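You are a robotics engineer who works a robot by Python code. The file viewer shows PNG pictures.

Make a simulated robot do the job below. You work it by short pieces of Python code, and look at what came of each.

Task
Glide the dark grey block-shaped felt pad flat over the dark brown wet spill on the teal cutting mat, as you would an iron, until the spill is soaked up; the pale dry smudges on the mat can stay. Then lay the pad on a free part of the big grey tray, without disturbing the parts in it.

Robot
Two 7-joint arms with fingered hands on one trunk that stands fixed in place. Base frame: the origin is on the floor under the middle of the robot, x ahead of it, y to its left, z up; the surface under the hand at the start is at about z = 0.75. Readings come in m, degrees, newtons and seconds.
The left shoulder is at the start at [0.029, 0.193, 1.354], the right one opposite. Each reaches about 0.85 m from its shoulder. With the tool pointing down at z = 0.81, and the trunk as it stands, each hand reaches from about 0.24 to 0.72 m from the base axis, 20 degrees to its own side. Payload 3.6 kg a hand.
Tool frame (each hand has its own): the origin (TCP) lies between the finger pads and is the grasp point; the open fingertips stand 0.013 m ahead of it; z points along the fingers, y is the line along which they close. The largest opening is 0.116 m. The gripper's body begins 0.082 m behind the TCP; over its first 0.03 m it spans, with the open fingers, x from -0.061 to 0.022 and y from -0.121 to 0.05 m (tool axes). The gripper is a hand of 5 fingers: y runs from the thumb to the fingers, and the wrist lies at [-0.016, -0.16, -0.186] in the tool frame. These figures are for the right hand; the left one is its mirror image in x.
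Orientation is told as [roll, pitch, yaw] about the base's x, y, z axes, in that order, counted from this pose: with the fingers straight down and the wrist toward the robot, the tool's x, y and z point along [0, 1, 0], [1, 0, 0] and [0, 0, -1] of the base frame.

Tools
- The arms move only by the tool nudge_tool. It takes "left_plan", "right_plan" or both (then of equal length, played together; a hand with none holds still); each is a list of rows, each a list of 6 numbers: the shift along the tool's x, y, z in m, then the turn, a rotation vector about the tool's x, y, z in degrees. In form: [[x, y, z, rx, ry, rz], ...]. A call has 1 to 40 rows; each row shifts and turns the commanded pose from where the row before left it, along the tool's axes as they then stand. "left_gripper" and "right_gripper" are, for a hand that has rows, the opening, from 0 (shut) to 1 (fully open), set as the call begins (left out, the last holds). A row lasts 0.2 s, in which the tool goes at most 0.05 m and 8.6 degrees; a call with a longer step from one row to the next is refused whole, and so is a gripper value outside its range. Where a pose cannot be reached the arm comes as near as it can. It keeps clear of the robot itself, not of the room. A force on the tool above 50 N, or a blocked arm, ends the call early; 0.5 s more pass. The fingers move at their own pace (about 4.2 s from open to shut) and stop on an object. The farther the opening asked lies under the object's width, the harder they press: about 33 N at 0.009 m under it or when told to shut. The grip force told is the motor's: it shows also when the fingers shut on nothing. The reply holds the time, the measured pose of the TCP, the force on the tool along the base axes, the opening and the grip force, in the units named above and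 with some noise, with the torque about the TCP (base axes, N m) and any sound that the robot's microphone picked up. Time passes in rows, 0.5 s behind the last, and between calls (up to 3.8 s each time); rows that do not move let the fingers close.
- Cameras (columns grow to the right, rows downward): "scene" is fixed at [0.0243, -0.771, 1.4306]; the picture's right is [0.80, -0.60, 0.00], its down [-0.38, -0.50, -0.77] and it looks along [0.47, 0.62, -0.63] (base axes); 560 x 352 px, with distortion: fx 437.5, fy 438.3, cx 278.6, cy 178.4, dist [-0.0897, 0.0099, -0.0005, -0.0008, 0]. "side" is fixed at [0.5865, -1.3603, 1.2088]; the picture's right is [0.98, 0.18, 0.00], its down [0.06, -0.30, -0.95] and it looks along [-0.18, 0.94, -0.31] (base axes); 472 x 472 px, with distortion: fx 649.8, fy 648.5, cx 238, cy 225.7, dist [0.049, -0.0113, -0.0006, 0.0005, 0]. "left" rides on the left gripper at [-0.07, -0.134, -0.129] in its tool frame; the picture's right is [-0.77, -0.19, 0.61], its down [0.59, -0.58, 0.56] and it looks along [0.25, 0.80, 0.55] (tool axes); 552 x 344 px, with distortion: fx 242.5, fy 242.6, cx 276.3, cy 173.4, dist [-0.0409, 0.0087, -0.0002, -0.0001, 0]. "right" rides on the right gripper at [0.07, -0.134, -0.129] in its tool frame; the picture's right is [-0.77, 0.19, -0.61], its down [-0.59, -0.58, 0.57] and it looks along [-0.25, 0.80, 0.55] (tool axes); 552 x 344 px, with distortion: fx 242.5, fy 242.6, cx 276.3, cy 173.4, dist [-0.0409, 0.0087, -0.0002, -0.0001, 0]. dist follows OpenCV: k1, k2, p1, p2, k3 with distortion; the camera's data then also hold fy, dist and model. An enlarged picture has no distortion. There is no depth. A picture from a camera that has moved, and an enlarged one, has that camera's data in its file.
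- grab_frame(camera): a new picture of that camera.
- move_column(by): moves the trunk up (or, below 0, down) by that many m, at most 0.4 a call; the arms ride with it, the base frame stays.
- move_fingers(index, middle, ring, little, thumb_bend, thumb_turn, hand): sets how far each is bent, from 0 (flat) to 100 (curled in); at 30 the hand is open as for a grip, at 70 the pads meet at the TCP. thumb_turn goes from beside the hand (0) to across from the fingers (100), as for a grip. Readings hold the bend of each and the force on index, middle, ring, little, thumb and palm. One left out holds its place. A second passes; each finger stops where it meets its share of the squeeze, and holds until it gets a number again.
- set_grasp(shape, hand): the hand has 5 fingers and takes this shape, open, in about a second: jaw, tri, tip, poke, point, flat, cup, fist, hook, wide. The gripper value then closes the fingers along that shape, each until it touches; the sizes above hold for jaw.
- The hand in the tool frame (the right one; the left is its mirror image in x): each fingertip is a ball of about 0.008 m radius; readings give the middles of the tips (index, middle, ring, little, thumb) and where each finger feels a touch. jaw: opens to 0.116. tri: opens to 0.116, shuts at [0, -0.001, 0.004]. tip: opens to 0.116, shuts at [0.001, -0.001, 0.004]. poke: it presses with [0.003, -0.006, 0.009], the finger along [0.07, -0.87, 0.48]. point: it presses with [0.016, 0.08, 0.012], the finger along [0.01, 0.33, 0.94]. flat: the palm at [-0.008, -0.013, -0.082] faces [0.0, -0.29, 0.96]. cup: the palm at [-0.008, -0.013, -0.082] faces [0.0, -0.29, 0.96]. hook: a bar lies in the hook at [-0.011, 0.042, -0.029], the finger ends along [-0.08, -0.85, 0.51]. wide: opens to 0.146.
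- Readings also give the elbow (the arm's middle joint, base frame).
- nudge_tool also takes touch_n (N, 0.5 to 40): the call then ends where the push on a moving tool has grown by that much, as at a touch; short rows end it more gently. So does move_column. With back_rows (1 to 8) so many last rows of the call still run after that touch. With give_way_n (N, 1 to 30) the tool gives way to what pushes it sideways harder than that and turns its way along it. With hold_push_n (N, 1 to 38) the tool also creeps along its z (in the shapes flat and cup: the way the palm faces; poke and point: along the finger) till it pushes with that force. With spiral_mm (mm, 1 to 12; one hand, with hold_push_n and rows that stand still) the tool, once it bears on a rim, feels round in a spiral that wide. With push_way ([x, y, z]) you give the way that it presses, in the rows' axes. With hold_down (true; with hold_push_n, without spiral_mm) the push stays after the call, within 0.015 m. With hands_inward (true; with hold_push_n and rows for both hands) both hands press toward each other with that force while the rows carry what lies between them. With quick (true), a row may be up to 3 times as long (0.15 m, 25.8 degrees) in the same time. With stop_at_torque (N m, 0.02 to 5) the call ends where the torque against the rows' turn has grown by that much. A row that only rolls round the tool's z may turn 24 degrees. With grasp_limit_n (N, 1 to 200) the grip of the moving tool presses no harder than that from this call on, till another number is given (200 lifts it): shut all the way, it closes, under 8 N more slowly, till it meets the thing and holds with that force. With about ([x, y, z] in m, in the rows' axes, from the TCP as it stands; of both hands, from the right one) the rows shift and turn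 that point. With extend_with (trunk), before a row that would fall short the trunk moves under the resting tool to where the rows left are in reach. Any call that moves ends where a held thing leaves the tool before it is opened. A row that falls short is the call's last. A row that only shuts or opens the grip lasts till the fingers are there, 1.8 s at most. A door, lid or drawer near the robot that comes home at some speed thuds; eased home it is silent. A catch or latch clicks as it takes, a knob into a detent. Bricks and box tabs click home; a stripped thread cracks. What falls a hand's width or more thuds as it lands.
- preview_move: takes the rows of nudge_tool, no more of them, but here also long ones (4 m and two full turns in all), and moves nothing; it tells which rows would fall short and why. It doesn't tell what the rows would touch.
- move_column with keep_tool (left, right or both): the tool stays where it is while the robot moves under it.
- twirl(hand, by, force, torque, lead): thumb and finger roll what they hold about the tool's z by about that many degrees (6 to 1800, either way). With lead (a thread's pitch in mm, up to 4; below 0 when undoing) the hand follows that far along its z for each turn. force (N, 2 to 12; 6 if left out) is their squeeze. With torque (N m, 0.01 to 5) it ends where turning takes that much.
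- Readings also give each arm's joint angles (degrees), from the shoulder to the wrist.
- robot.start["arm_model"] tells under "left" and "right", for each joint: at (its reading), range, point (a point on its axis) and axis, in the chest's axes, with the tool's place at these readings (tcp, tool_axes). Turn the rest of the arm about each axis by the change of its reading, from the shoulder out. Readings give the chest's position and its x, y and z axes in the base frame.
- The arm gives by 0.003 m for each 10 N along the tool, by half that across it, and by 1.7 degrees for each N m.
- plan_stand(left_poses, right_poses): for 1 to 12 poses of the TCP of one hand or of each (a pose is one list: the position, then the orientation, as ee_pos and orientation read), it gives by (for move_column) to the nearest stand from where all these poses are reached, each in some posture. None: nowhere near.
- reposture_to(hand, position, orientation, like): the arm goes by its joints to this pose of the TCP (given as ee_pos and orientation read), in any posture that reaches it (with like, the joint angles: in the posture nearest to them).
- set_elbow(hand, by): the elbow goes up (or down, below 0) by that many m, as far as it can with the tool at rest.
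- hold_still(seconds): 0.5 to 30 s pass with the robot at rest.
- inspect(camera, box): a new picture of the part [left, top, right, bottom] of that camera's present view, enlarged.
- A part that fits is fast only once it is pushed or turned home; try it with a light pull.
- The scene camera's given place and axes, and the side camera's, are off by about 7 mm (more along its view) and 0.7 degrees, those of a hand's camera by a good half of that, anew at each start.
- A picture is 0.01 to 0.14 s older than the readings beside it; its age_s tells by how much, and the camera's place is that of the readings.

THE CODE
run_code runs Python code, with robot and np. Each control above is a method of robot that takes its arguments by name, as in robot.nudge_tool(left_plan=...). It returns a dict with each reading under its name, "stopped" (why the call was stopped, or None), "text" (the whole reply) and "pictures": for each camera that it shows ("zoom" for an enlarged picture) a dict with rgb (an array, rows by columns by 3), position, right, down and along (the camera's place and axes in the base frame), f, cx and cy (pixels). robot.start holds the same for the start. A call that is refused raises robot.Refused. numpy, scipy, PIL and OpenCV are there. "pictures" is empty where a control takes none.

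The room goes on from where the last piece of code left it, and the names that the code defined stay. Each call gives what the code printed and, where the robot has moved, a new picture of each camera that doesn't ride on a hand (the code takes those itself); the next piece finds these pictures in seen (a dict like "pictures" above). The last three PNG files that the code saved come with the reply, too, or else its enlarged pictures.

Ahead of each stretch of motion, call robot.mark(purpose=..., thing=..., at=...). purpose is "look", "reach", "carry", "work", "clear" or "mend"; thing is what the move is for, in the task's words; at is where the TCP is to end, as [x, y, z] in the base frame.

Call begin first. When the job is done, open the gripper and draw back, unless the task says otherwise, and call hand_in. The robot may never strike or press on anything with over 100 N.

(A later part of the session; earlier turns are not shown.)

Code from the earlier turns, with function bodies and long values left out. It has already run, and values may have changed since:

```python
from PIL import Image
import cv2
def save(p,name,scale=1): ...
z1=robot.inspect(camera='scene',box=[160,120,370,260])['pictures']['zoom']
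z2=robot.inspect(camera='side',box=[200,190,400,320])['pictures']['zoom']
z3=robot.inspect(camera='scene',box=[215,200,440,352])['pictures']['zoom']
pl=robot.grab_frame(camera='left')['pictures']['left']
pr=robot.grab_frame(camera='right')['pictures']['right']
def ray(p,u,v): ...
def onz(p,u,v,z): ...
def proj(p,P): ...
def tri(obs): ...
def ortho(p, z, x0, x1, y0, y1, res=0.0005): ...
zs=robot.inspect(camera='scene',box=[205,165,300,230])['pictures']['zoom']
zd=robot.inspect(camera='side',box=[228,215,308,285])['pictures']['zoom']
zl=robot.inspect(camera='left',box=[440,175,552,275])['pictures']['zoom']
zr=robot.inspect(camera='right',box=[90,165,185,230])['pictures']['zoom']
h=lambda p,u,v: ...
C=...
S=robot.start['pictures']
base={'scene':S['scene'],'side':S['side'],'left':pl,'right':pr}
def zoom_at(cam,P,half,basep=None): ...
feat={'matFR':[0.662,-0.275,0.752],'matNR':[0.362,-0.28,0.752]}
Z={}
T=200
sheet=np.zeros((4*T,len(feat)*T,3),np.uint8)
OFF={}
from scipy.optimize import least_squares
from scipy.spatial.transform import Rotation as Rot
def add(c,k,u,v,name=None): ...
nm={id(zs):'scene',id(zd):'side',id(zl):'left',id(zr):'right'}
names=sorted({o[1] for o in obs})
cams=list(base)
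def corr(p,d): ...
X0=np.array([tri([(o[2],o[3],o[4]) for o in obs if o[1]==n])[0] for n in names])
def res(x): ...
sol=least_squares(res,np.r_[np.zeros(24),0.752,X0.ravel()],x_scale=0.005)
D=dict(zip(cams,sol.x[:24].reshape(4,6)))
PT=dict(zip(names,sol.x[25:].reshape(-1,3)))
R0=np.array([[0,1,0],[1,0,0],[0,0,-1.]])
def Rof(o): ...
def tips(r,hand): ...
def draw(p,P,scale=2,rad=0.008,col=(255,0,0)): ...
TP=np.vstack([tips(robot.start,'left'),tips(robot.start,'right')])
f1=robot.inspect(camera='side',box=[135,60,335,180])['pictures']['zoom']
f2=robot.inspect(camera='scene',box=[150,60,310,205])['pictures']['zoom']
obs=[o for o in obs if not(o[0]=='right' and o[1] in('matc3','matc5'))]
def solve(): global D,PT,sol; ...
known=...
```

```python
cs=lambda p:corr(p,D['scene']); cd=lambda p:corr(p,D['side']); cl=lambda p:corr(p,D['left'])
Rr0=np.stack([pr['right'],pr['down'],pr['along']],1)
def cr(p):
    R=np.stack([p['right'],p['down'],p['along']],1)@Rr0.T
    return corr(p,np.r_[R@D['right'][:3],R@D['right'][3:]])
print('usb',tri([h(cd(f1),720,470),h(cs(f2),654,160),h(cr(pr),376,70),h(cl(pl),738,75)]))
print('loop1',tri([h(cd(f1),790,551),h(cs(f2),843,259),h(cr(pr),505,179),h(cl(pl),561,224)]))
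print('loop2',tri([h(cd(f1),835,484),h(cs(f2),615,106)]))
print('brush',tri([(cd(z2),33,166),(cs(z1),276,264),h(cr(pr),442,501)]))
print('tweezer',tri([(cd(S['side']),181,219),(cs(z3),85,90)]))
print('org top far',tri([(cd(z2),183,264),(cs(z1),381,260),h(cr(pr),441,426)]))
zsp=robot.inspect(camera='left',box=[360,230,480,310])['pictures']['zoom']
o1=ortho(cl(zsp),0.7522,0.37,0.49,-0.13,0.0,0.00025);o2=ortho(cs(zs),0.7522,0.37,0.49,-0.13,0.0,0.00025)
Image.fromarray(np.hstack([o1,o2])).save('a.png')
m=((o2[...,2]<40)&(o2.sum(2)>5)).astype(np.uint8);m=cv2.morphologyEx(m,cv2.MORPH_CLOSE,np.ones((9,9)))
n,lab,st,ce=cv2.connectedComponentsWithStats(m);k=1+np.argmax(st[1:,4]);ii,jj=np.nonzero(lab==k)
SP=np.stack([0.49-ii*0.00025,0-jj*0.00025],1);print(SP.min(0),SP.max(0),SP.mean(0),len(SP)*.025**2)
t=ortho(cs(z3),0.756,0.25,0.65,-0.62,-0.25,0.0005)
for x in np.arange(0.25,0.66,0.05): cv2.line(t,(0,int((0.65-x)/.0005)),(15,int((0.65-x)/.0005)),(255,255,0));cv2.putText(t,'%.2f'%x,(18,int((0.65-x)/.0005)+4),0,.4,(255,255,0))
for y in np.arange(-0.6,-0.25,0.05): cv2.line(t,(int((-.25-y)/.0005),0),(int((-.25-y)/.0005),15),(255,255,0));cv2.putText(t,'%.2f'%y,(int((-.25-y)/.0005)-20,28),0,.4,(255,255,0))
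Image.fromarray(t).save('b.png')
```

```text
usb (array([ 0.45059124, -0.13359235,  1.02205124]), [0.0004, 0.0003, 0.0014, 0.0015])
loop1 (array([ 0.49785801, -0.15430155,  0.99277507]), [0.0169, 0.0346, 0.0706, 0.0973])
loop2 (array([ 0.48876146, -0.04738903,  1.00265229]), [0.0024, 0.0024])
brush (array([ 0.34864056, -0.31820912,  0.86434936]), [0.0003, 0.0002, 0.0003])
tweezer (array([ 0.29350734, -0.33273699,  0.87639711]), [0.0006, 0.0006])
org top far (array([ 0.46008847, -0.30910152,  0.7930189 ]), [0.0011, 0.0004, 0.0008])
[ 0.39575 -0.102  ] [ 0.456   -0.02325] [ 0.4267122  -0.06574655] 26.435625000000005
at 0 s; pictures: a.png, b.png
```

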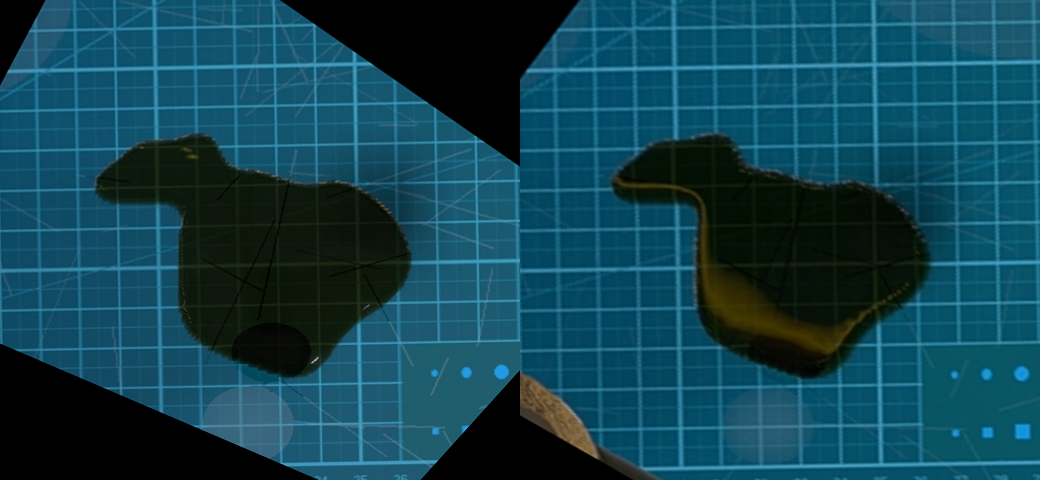

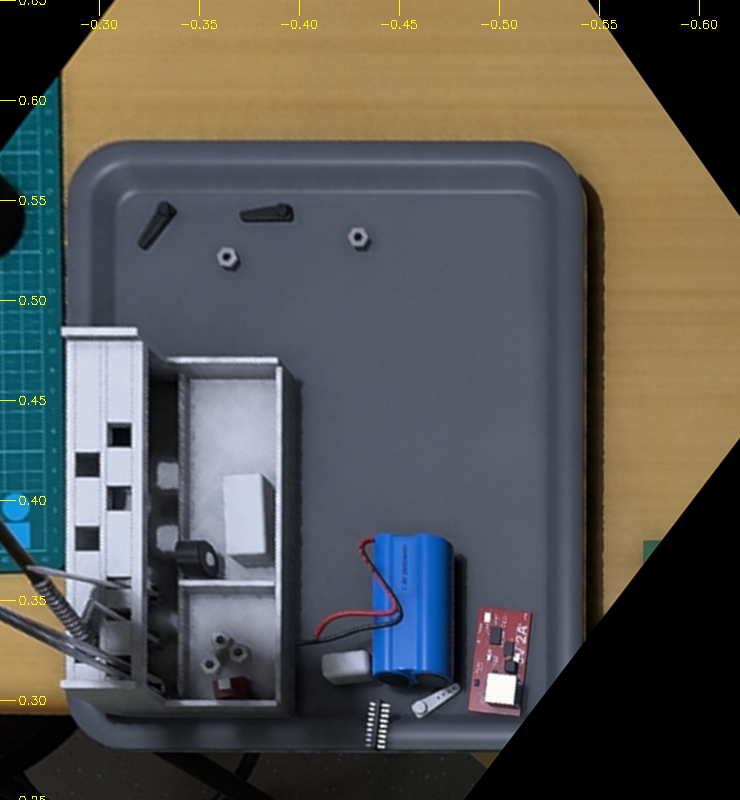

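```python
print(tri([h(cd(f1),790,551),h(cs(f2),843,259)]),tri([h(cr(pr),505,179),h(cd(f1),790,551),h(cs(f2),843,259)]))
print(tri([h(cl(pl),561,224),h(cd(f1),835,484),h(cs(f2),615,106)]))
from scipy.interpolate import CubicSpline, PchipInterpolator
def rows_from(P,O):
    rows=[]
    for i in range(1,len(P)):
        Ra,Rb=Rof(O[i-1]),Rof(O[i])
        rows.append(list(Ra.T@(np.array(P[i])-P[i-1]))+list(Rot.from_matrix(Ra.T@Rb).as_rotvec(degrees=True)))
    return [[float(a) for a in r] for r in rows]
def path(r,hand,wps,n,ease=True):
    W=np.array([list(r[hand+'_ee_pos'])+list(r[hand+'_orientation'])]+[list(w) for w in wps],float)
    s=np.r_[0,np.cumsum(np.linalg.norm(np.diff(W[:,:3],axis=0),axis=1))];s/=s[-1]
    t=np.linspace(0,1,n+1)
    if ease: t=0.3*t+0.7*(0.5-0.5*np.cos(np.pi*t))
    Q=PchipInterpolator(s,W)(t)
    return rows_from(Q[:,:3],Q[:,3:])
def show(r,hand='right'):
    print('t',r['t'],'stopped',r['stopped'])
    for k in ('ee_pos','orientation','ft_force','torque','opening','grasp_force','bend','finger forces','fingertips','joint angles','elbow'): print(' ',k,r.get(hand+'_'+k))
r=robot.start
W=np.array([list(r['right_ee_pos'])+[0,0,0],[.4106,-.1812,.83,0,0,-9.5],[.4106,-.1812,.775,0,0,-9.5],[.42,-.12,.775,0,0,0],[.44,-.02,.775,0,0,0]])
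print(robot.preview_move(right_plan=rows_from(W[:,:3],W[:,3:]))['text'])
W=np.vstack([W,[[.47,-.27,.85,0,0,0],[.46,-.465,.85,0,0,5],[.46,-.465,.78,0,0,5]]])
WL=np.array([list(r['left_ee_pos'])+[0,0,0]]+[[.38,.17,.98,0,0,0]]*7)
print(robot.preview_move(right_plan=rows_from(W[:,:3],W[:,3:]),left_plan=rows_from(WL[:,:3],WL[:,3:]))['text'])
```

```text
(array([ 0.4853543 , -0.21501308,  1.00400905]), [0.0015, 0.0015]) (array([ 0.48396049, -0.22256326,  1.00713605]), [0.0028, 0.0029, 0.0042])
(array([ 0.48703171, -0.0556668 ,  1.00457792]), [0.0026, 0.0038, 0.0038])
every row is in reach
right fingertips at the last pose, as now bent (base frame): [[0.506, -0.011, 0.77], [0.506, -0.03, 0.77], [0.506, -0.048, 0.775], [0.506, -0.064, 0.795], [0.373, -0.02, 0.771]]
every row is in reach
left fingertips at the last pose, as now bent (base frame): [[0.445, 0.161, 0.975], [0.445, 0.18, 0.975], [0.445, 0.198, 0.98], [0.445, 0.214, 1.0], [0.312, 0.17, 0.976]]
right fingertips at the last pose, as now bent (base frame): [[0.525, -0.45, 0.775], [0.527, -0.469, 0.775], [0.528, -0.487, 0.78], [0.53, -0.503, 0.8], [0.393, -0.471, 0.776]]
at 0 s; pictures: scene, side
```

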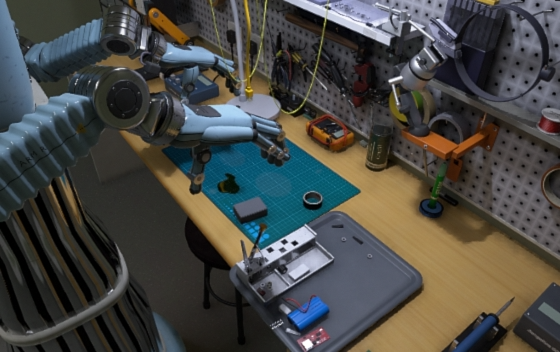

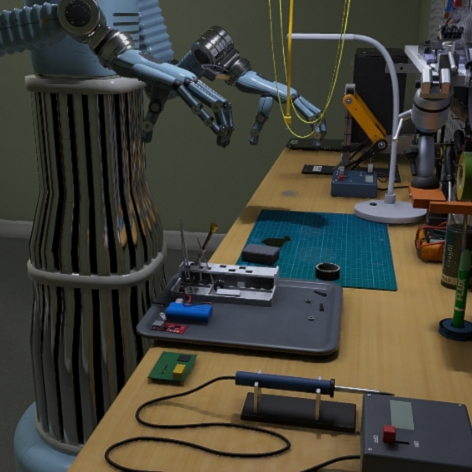

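```python
robot.mark(purpose='reach',thing='dark grey felt pad',at=[0.4106,-0.1812,0.775])
r=robot.set_grasp(shape='tri',hand='right')
n=12
r=robot.nudge_tool(right_plan=path(r,'right',[[.385,-.205,.90,0,0,-7],[.4106,-.1812,.815,0,0,-9.5]],n),right_gripper=0.8,
                   left_plan=path(r,'left',[[.37,.17,.98,0,0,0]],n))
show(r);print(r['left_ee_pos'])
p2=robot.grab_frame(camera='right')['pictures']['right']
PAD=np.array([PT['pad'+k] for k in 'ABCD'])
Image.fromarray(draw(cr(p2),np.vstack([PAD,tips(r,'right')]),rad=0.002)).save('a.png')
f=robot.inspect(camera='side',box=[205,170,325,290])['pictures']['zoom']
Image.fromarray(draw(cd(f),tips(r,'right'))).save('b.png')
```

```text
t 4.0 stopped None
  ee_pos [0.41, -0.1819, 0.8144]
  orientation [-0.3, 0.1, -9.4]
  ft_force [-0.6, -0.2, -1.1]
  torque [-0.02, 0.02, 0.02]
  opening 0.0931
  grasp_force 0.0
  bend [38.0, 38.0, 95.0, 96.0, 38.0, 99.0]
  finger forces [0.0, 0.0, 0.1, 0.0, 0.0, 0.0]
  fingertips [[0.0093, 0.0541, 0.0053], [-0.0101, 0.054, 0.0048], [-0.025, -0.0272, -0.0507], [-0.036, -0.0276, -0.0608], [0.0003, -0.055, 0.0045]]
  joint angles [-12.4, 12.3, -18.6, 102.6, -20.2, -45.2, 38.6]
  elbow [-0.0248, -0.2516, 1.0476]
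[0.3689, 0.1694, 0.981]
at 4 s; pictures: scene, side, a.png, b.png
```

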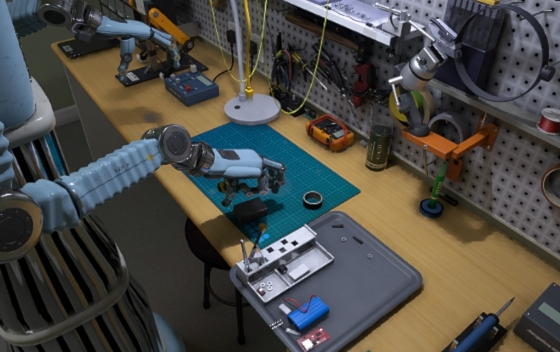

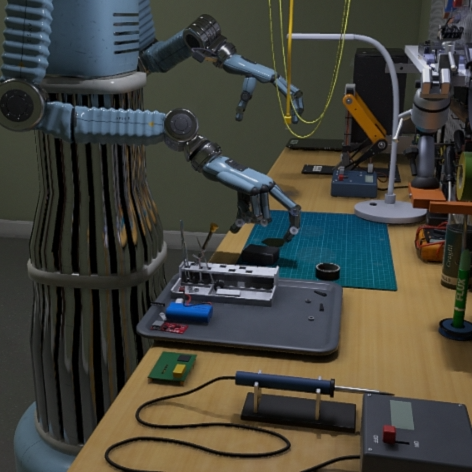

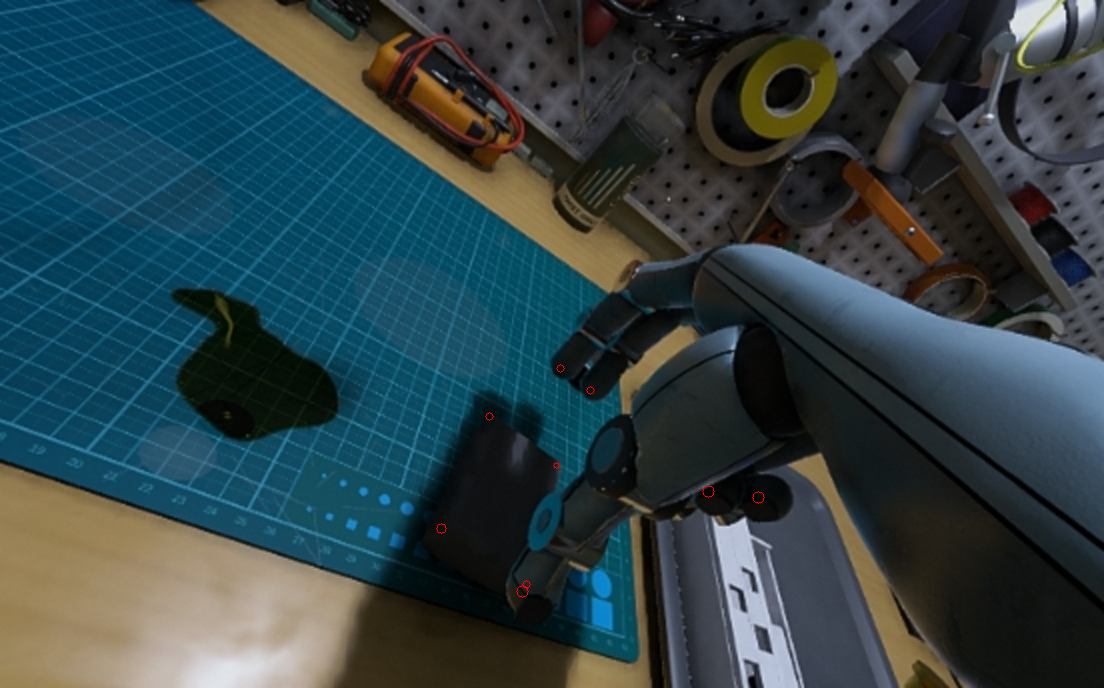

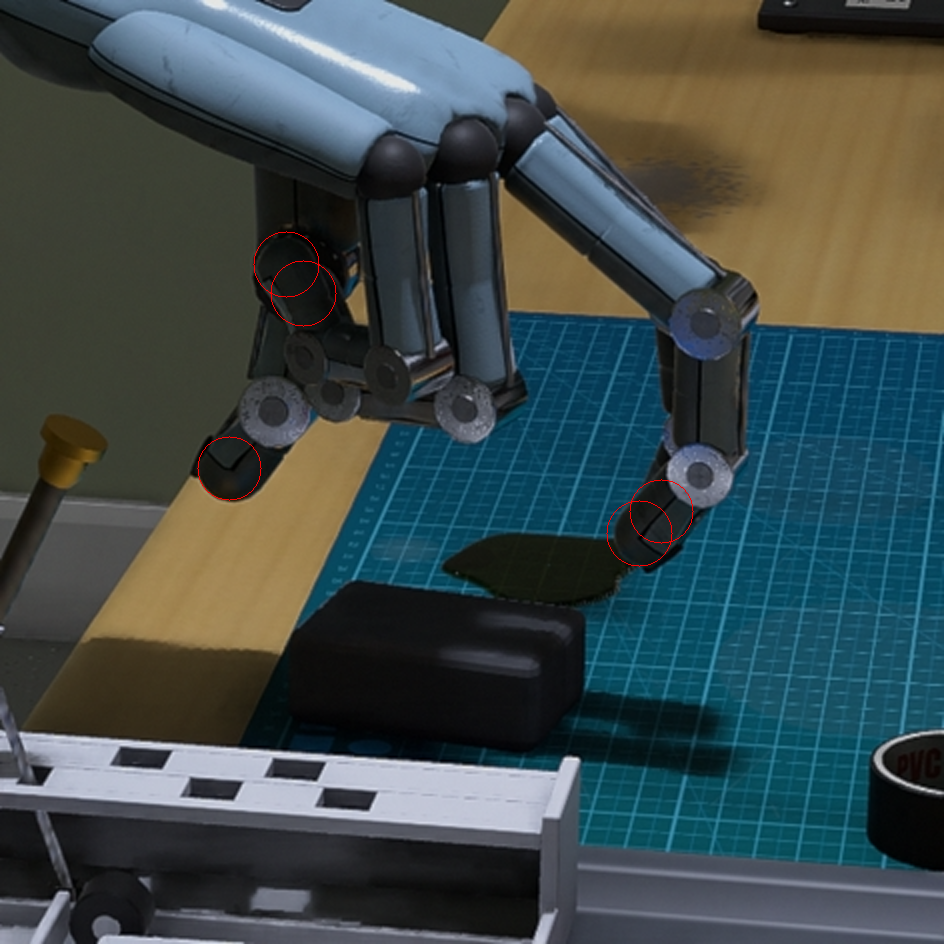

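```python
q=robot.inspect(camera='right',box=[140,185,320,310])['pictures']['zoom']
q2=dict(q);q2['rgb']=(255*(q['rgb']/255.)**0.55).astype(np.uint8)
Image.fromarray(draw(cr(q2),np.vstack([PAD,[PT[k] for k in('matc1','matc3','matc5')]]),rad=0.001)).save('a.png')
```

```text
at 4 s; pictures: a.png
```

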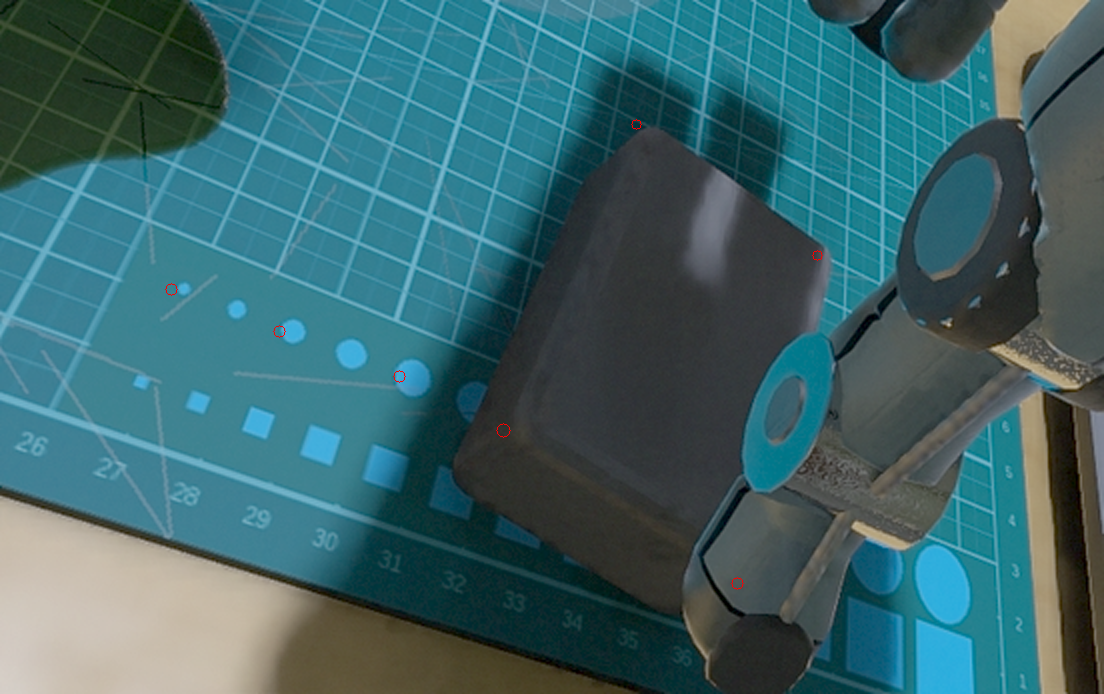

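```python
robot.mark(purpose='reach',thing='dark grey felt pad',at=[0.4112,-0.1825,0.7715])
r=robot.nudge_tool(right_plan=path(r,'right',[[.4112,-.1825,.7715,0,0,-9.5]],5),right_gripper=0.72)
show(r)
if r['stopped'] is None and abs(r['right_ft_force'][2])<4:
    r=robot.nudge_tool(right_plan=[[0]*6],right_gripper=0.0,grasp_limit_n=18)
    show(r);print(r['text'])
f=robot.inspect(camera='side',box=[220,205,305,290])['pictures']['zoom']
def br(p,g=0.6):
    q=dict(p);q['rgb']=(255*(p['rgb']/255.)**g).astype(np.uint8);return q
save(br(f),'a.png',2)
save(br(robot.inspect(camera='right',box=[190,150,390,320])['pictures']['zoom']),'b.png',2)
```

```text
t 5.5 stopped None
  ee_pos [0.4116, -0.1821, 0.7718]
  orientation [0.1, 0.0, -9.3]
  ft_force [-0.6, 0.3, 0.6]
  torque [-0.01, -0.01, -0.02]
  opening 0.0835
  grasp_force 0.0
  bend [41.0, 41.0, 95.0, 96.0, 41.0, 99.0]
  finger forces [0.1, 0.1, 0.0, 0.1, 0.0, 0.0]
  fingertips [[0.0092, 0.0487, 0.006], [-0.0105, 0.0501, 0.0035], [-0.0265, -0.0271, -0.0503], [-0.0367, -0.0291, -0.0602], [0.0005, -0.051, 0.0035]]
  joint angles [-10.3, 12.6, -20.0, 92.2, -24.8, -37.6, 46.0]
  elbow [-0.0104, -0.2503, 1.0451]
t 7.8 stopped None
  ee_pos [0.4112, -0.1824, 0.772]
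  orientation [0.1, 0.0, -9.4]
  ft_force [-0.1, -1.3, 1.4]
  torque [0.0, 0.01, 0.02]
  opening 0.0284
  grasp_force 18.4
  bend [59.0, 59.0, 98.0, 99.0, 59.0, 100.0]
  finger forces [0.0, 0.1, 0.0, 0.0, 0.0, 0.0]
  fingertips [[0.0087, 0.0237, 0.0044], [-0.0095, 0.0247, 0.003], [-0.0244, -0.0273, -0.0569], [-0.0362, -0.0281, -0.0652], [-0.0011, -0.0225, 0.0039]]
  joint angles [-10.4, 12.6, -19.9, 92.3, -24.7, -37.6, 45.9]
  elbow [-0.0117, -0.2518, 1.0476]
t: 7.8
left_ee_pos: [0.3688, 0.1691, 0.9808]
left_orientation: [0.0, 0.0, -0.1]
left_ft_force: [1.0, 0.3, 0.2]
left_mean force: [0.07, 0.07, 0.1]
left_torque: [0.02, -0.01, 0.03]
left_opening: 0.1161
left_grasp_force: 0.0
left_shape: jaw
left_bend: [30.0, 30.0, 30.0, 30.0, 30.0, 98.0]
left_finger forces: [0.1, 0.0, 0.0, 0.1, 0.0, 0.0]
left_fingertips: [[-0.0085, 0.0663, 0.0044], [0.0099, 0.0664, 0.0047], [0.0281, 0.0665, -0.0007], [0.0433, 0.0661, -0.0206], [0.0001, -0.0657, 0.004]]
left_joint angles: [-8.4, 38.0, -27.1, 139.2, -3.6, -73.3, 44.7]
left_elbow: [0.0016, 0.3737, 1.0987]
right_ee_pos: [0.4112, -0.1824, 0.772]
right_orientation: [0.1, 0.0, -9.4]
right_ft_force: [-0.1, -1.3, 1.4]
right_mean force: [0.02, 0.28, 0.54]
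right_torque: [0.0, 0.01, 0.02]
right_opening: 0.0284
right_grasp_force: 18.4
right_shape: tri
right_bend: [59.0, 59.0, 98.0, 99.0, 59.0, 100.0]
right_finger forces: [0.0, 0.1, 0.0, 0.0, 0.0, 0.0]
right_fingertips: [[0.0087, 0.0237, 0.0044], [-0.0095, 0.0247, 0.003], [-0.0244, -0.0273, -0.0569], [-0.0362, -0.0281, -0.0652], [-0.0011, -0.0225, 0.0039]]
right_joint angles: [-10.4, 12.6, -19.9, 92.3, -24.7, -37.6, 45.9]
right_elbow: [-0.0117, -0.2518, 1.0476]
right joints allow a turn about the tool's z of: [20.0, -110.0]
trunk travel left (down, up): [-0.547, 0.216]
chest position: [0.0054, 0.0001, 1.3552]
chest axes: [[0.9999, -0.0001, -0.0167], [0.0001, 1.0, -0.0001], [0.0167, 0.0001, 0.9999]]
at 8 s; pictures: scene, side, a.png, b.png
```

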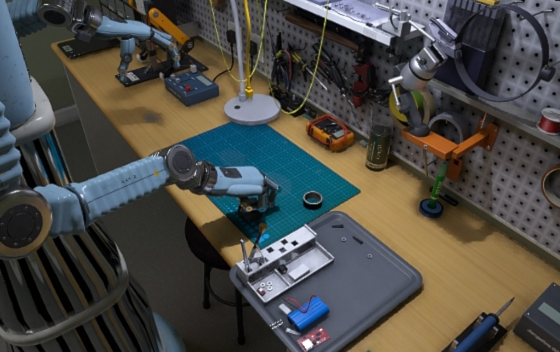

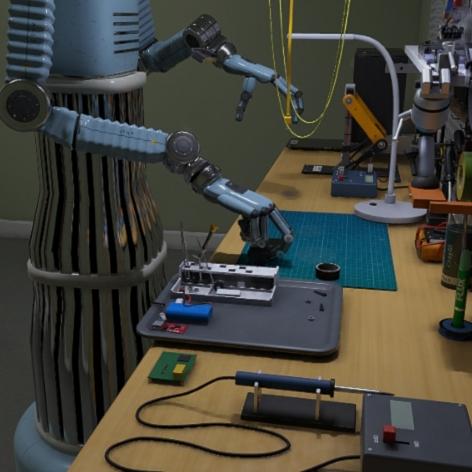

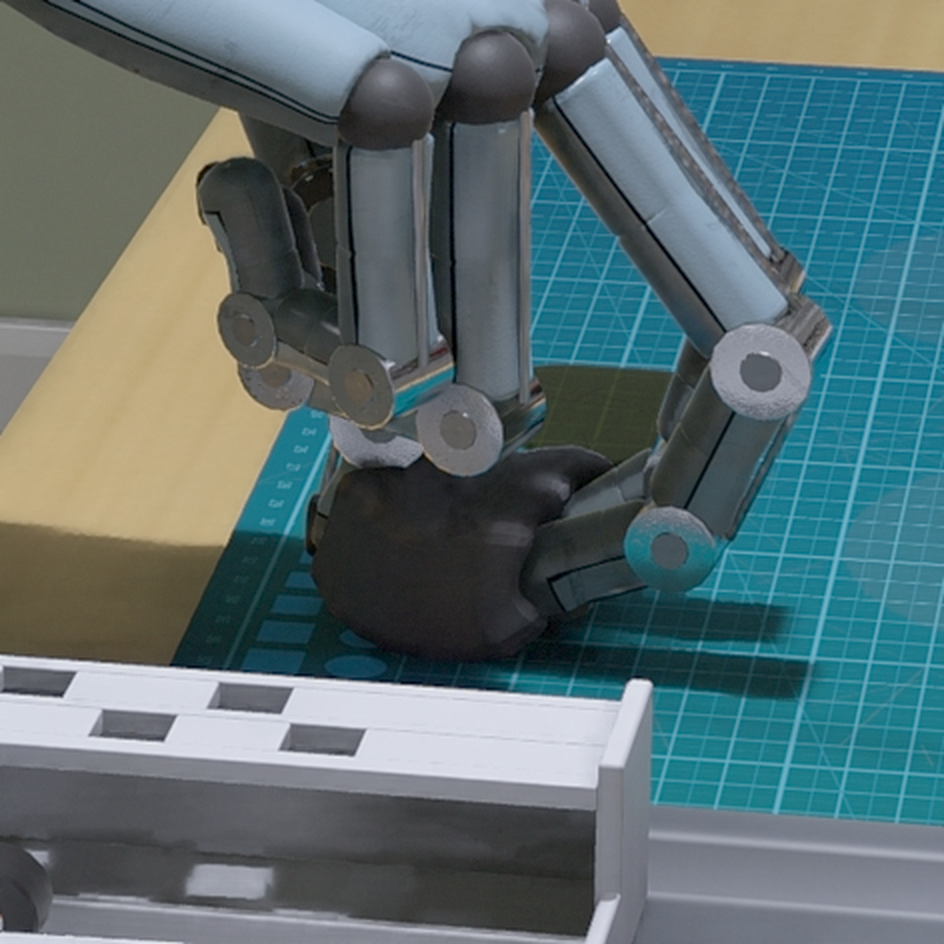

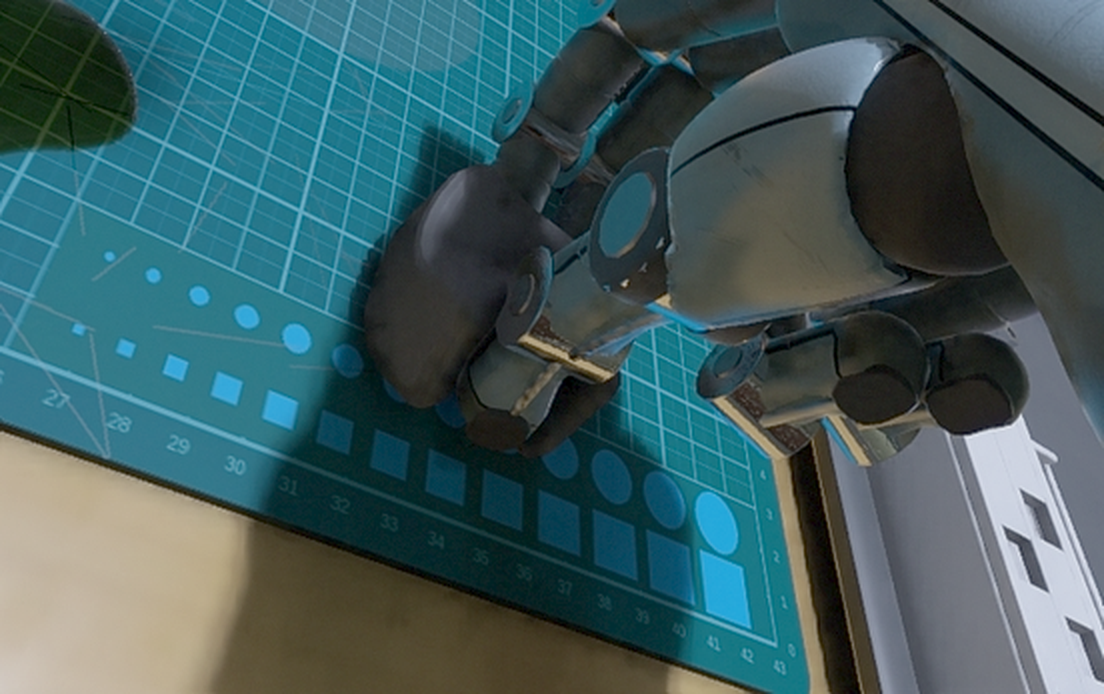

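```python
robot.mark(purpose='mend',thing='dark grey felt pad',at=[0.4112,-0.1825,0.7715])
r=robot.nudge_tool(right_plan=[[0]*6],right_gripper=0.46)
show(r);print(r['right_mean force'])
f=robot.inspect(camera='side',box=[220,205,305,290])['pictures']['zoom']
save(br(f),'a.png',2)
save(br(robot.inspect(camera='right',box=[190,150,390,320])['pictures']['zoom']),'b.png',2)
```

```text
t 9.7 stopped None
  ee_pos [0.4114, -0.1823, 0.772]
  orientation [0.1, 0.0, -9.4]
  ft_force [-0.1, 0.0, 0.5]
  torque [-0.02, 0.01, -0.01]
  opening 0.0369
  grasp_force 3.9
  bend [57.0, 57.0, 99.0, 100.0, 58.0, 100.0]
  finger forces [0.1, 0.0, 0.0, 0.0, 0.1, 0.0]
  fingertips [[0.0092, 0.026, 0.0046], [-0.0094, 0.0276, 0.0043], [-0.0247, -0.0275, -0.0585], [-0.0374, -0.0291, -0.0675], [-0.0008, -0.027, 0.0041]]
  joint angles [-10.4, 12.6, -19.9, 92.3, -24.7, -37.6, 46.0]
  elbow [-0.0117, -0.2518, 1.0476]
[0.08, -0.14, 1.1]
at 10 s; pictures: scene, side, a.png, b.png
```

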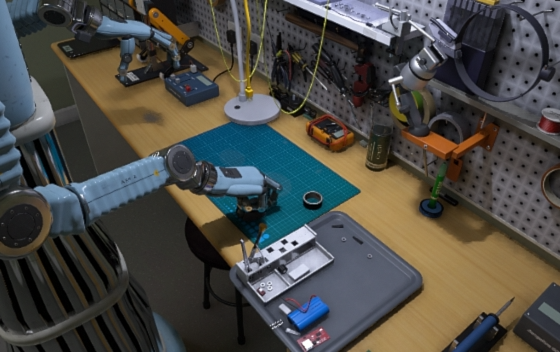

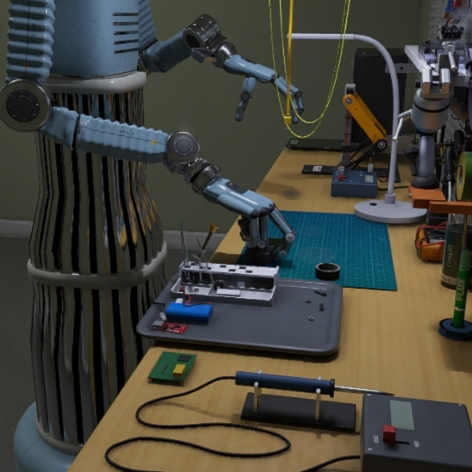

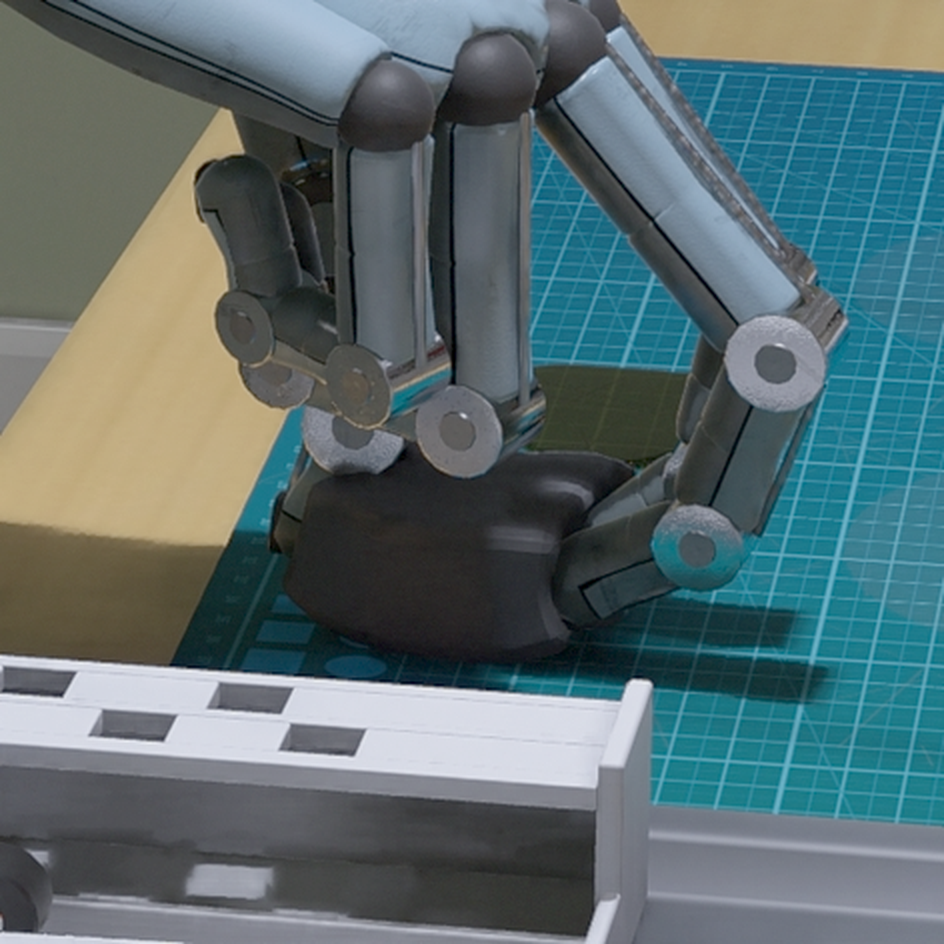

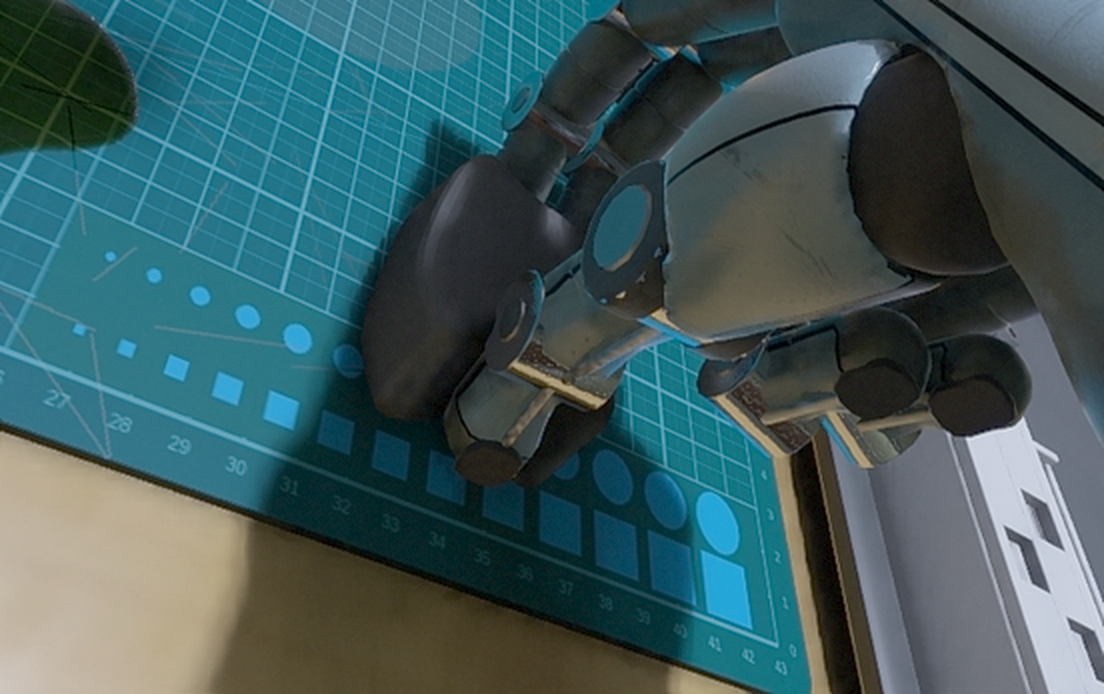

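```python
g=robot.inspect(camera='side',box=[220,205,305,290]);print(g['text'])
save(br(g['pictures']['zoom']),'a.png',2)
print(r['text'])
```

```text
5.54 times; it has an f, cx and cy of its own
t: 9.7
left_ee_pos: [0.3689, 0.1691, 0.9808]
left_orientation: [0.0, 0.0, -0.1]
left_ft_force: [0.6, 0.6, -0.5]
left_mean force: [0.06, -0.09, 0.02]
left_torque: [0.04, -0.05, -0.03]
left_opening: 0.1161
left_grasp_force: 0.0
left_shape: jaw
left_bend: [30.0, 30.0, 30.0, 30.0, 30.0, 98.0]
left_finger forces: [0.0, 0.0, 0.0, 0.0, 0.0, 0.0]
left_fingertips: [[-0.0085, 0.0663, 0.0044], [0.0099, 0.0664, 0.0047], [0.0281, 0.0665, -0.0007], [0.0433, 0.0661, -0.0206], [0.0001, -0.0657, 0.004]]
left_joint angles: [-8.4, 38.0, -27.1, 139.2, -3.6, -73.3, 44.7]
left_elbow: [0.0016, 0.3737, 1.0987]
right_ee_pos: [0.4114, -0.1823, 0.772]
right_orientation: [0.1, 0.0, -9.4]
right_ft_force: [-0.1, 0.0, 0.5]
right_mean force: [0.08, -0.14, 1.1]
right_torque: [-0.02, 0.01, -0.01]
right_opening: 0.0369
right_grasp_force: 3.9
right_shape: tri
right_bend: [57.0, 57.0, 99.0, 100.0, 58.0, 100.0]
right_finger forces: [0.1, 0.0, 0.0, 0.0, 0.1, 0.0]
right_fingertips: [[0.0092, 0.026, 0.0046], [-0.0094, 0.0276, 0.0043], [-0.0247, -0.0275, -0.0585], [-0.0374, -0.0291, -0.0675], [-0.0008, -0.027, 0.0041]]
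right_joint angles: [-10.4, 12.6, -19.9, 92.3, -24.7, -37.6, 46.0]
right_elbow: [-0.0117, -0.2518, 1.0476]
right joints allow a turn about the tool's z of: [20.0, -110.0]
trunk travel left (down, up): [-0.547, 0.216]
chest position: [0.0055, 0.0001, 1.3551]
chest axes: [[0.9999, 0.0, -0.0168], [0.0, 1.0, -0.0001], [0.0168, 0.0001, 0.9999]]
at 10 s; pictures: a.png
```

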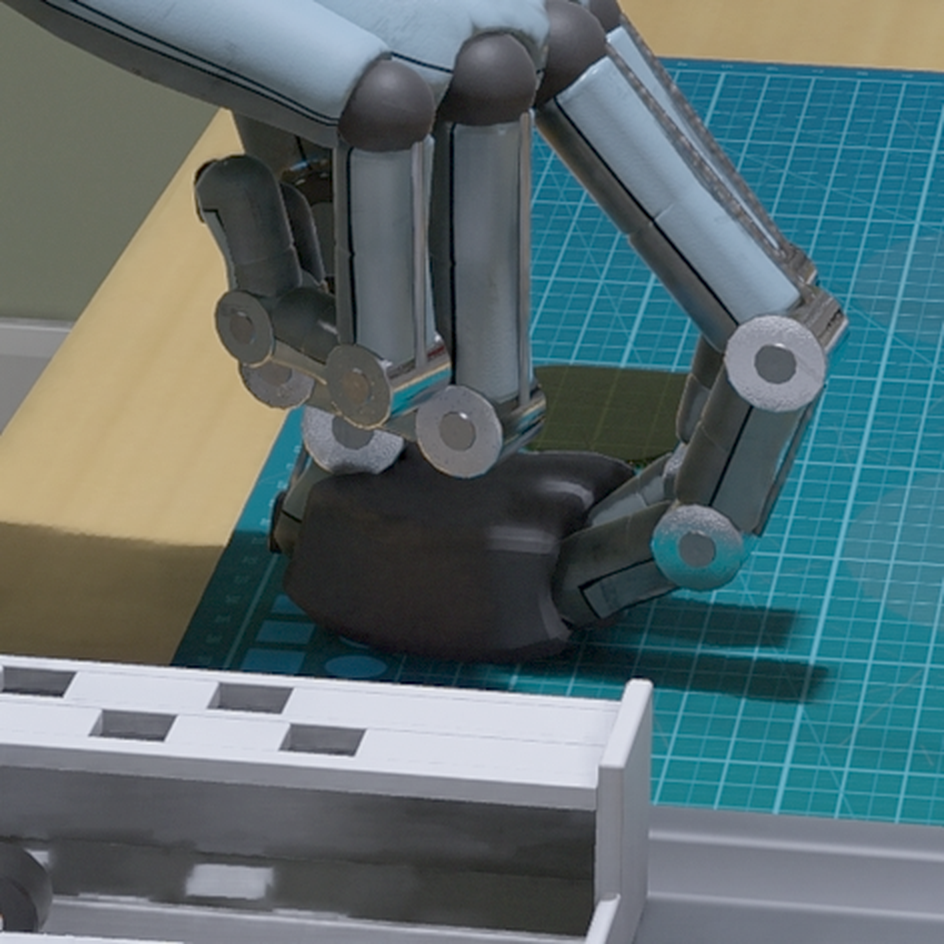

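```python
r=robot.hold_still(seconds=0.5);show(r);print(r['right_mean force'])
g=robot.inspect(camera='side',box=[220,205,305,290])
save(br(g['pictures']['zoom']),'a.png',2)
```

```text
t 10.3 stopped None
  ee_pos [0.4114, -0.1824, 0.772]
  orientation [0.1, 0.0, -9.4]
  ft_force [0.2, 0.5, 0.9]
  torque [-0.01, 0.02, 0.0]
  opening 0.0366
  grasp_force 1.6
  bend [58.0, 57.0, 98.0, 99.0, 57.0, 100.0]
  finger forces [0.0, 0.0, 0.0, 0.0, 0.1, 0.0]
  fingertips [[0.0092, 0.026, 0.0046], [-0.01, 0.0257, 0.0039], [-0.0248, -0.0273, -0.0582], [-0.0367, -0.0296, -0.0664], [-0.0012, -0.0276, 0.0038]]
  joint angles [-10.4, 12.6, -19.9, 92.3, -24.7, -37.6, 46.0]
  elbow [-0.0117, -0.2518, 1.0476]
[-0.13, -0.4, 1.24]
at 10 s; pictures: scene, side, a.png
```

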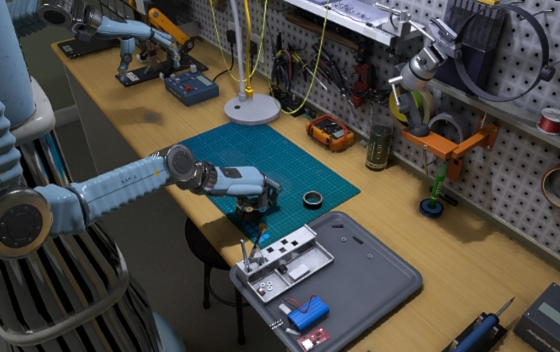

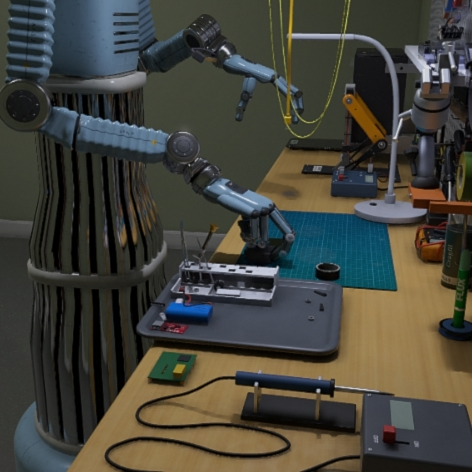

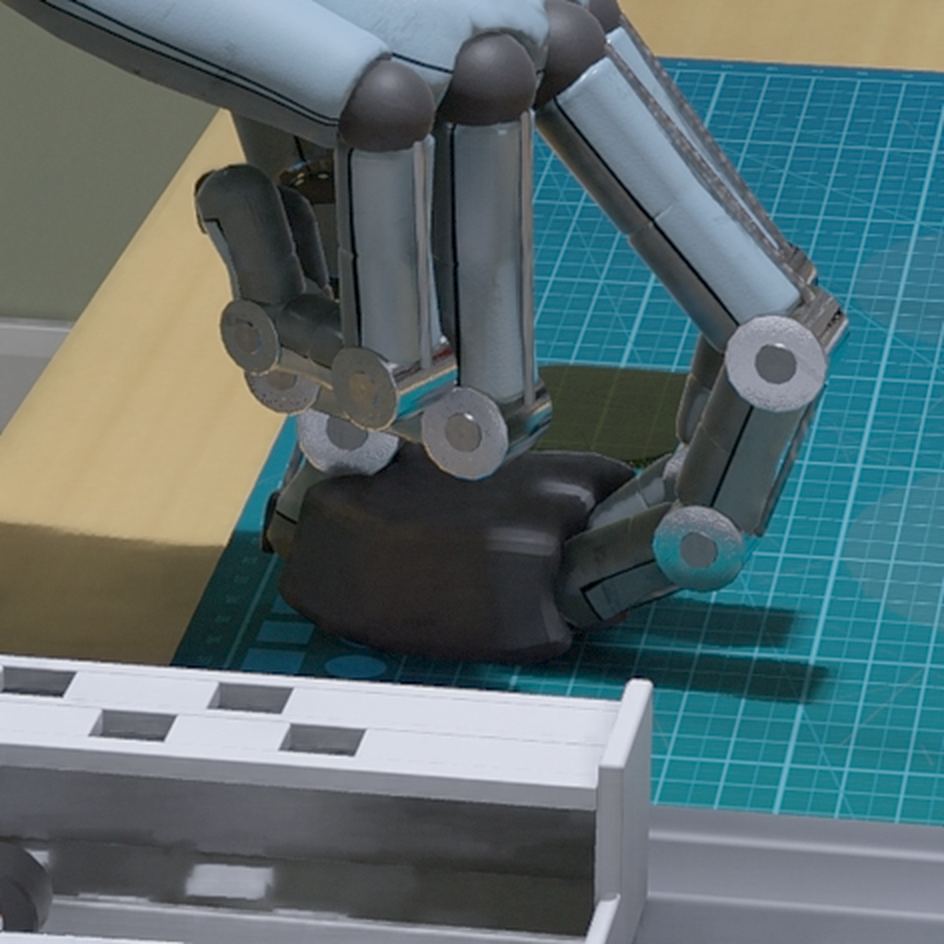

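```python
r=robot.hold_still(seconds=1.0);show(r);print(r['right_mean force'])
g=robot.inspect(camera='side',box=[220,205,305,290])
save(br(g['pictures']['zoom']),'a.png',2)
```

```text
t 11.3 stopped None
  ee_pos [0.4113, -0.1824, 0.7719]
  orientation [0.1, 0.0, -9.4]
  ft_force [0.8, -0.3, 0.6]
  torque [-0.01, -0.04, -0.02]
  opening 0.0379
  grasp_force 0.7
  bend [57.0, 57.0, 96.0, 97.0, 57.0, 100.0]
  finger forces [0.1, 0.0, 0.0, 0.0, 0.1, 0.0]
  fingertips [[0.0092, 0.026, 0.0046], [-0.01, 0.0257, 0.0039], [-0.0247, -0.027, -0.0535], [-0.0372, -0.0295, -0.062], [-0.0012, -0.0276, 0.0038]]
  joint angles [-10.4, 12.6, -19.9, 92.2, -24.7, -37.6, 46.0]
  elbow [-0.0117, -0.2518, 1.0476]
[0.42, -0.28, 1.16]
at 11 s; pictures: scene, side, a.png
```

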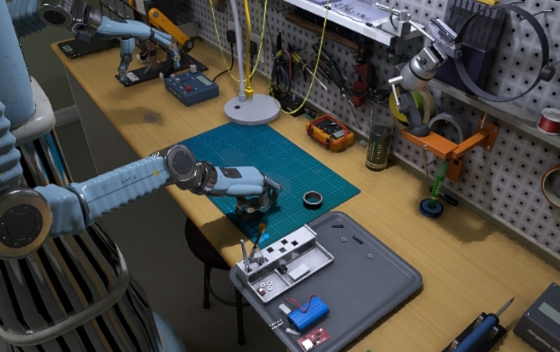

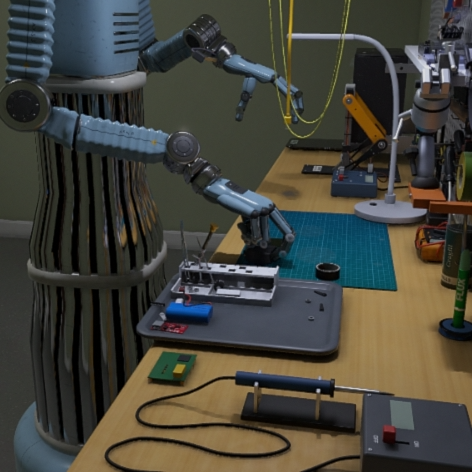

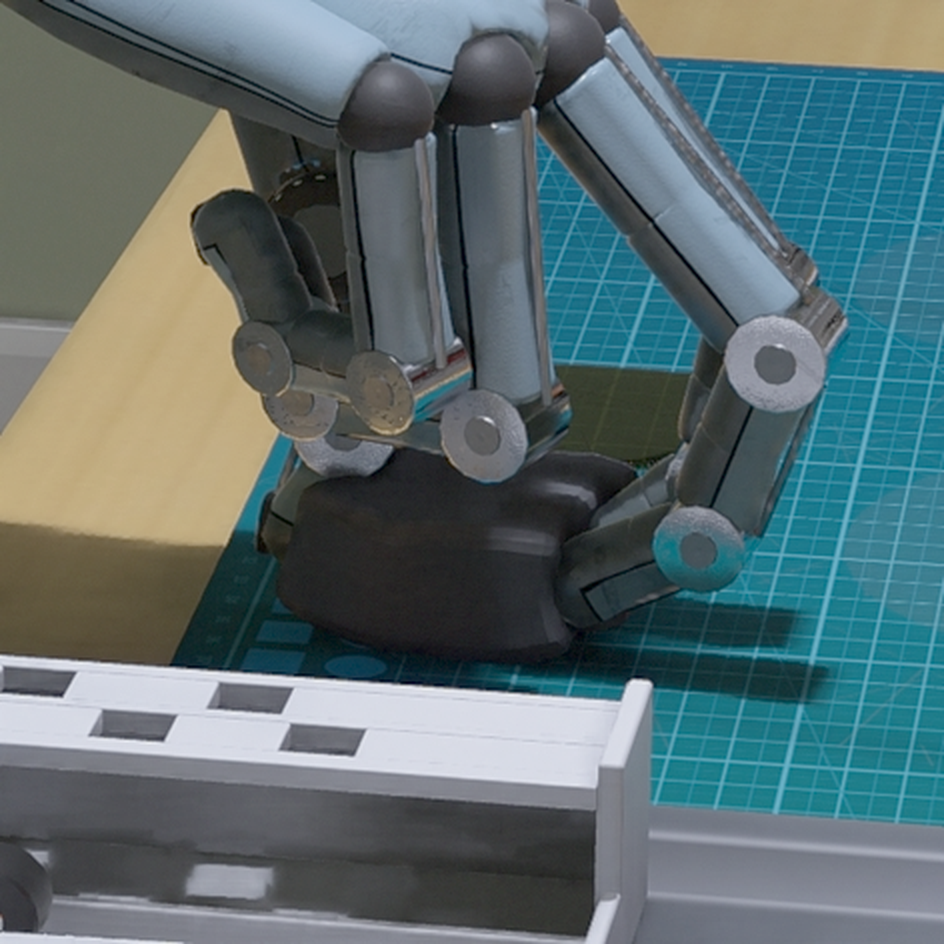

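```python
r=robot.nudge_tool(right_plan=[[0]*6]*3,right_gripper=0.42);show(r);print(r['right_mean force'])
g=robot.inspect(camera='side',box=[220,205,305,290])
save(br(g['pictures']['zoom']),'a.png',2)
save(br(robot.inspect(camera='right',box=[190,150,390,320])['pictures']['zoom']),'b.png',2)
```

```text
t 12.8 stopped None
  ee_pos [0.4112, -0.1823, 0.7718]
  orientation [0.1, 0.0, -9.4]
  ft_force [0.0, -0.3, 1.3]
  torque [0.03, 0.02, 0.02]
  opening 0.0459
  grasp_force 5.9
  bend [54.0, 54.0, 97.0, 98.0, 54.0, 100.0]
  finger forces [0.0, 0.0, 0.1, 0.0, 0.1, 0.0]
  fingertips [[0.0093, 0.0316, 0.0052], [-0.0091, 0.0299, 0.0035], [-0.0259, -0.0266, -0.0551], [-0.0363, -0.0292, -0.064], [-0.0007, -0.0285, 0.0051]]
  joint angles [-10.4, 12.6, -19.9, 92.2, -24.7, -37.6, 46.0]
  elbow [-0.0117, -0.2518, 1.0476]
[-0.07, 0.01, 0.69]
at 13 s; pictures: scene, side, a.png, b.png
```

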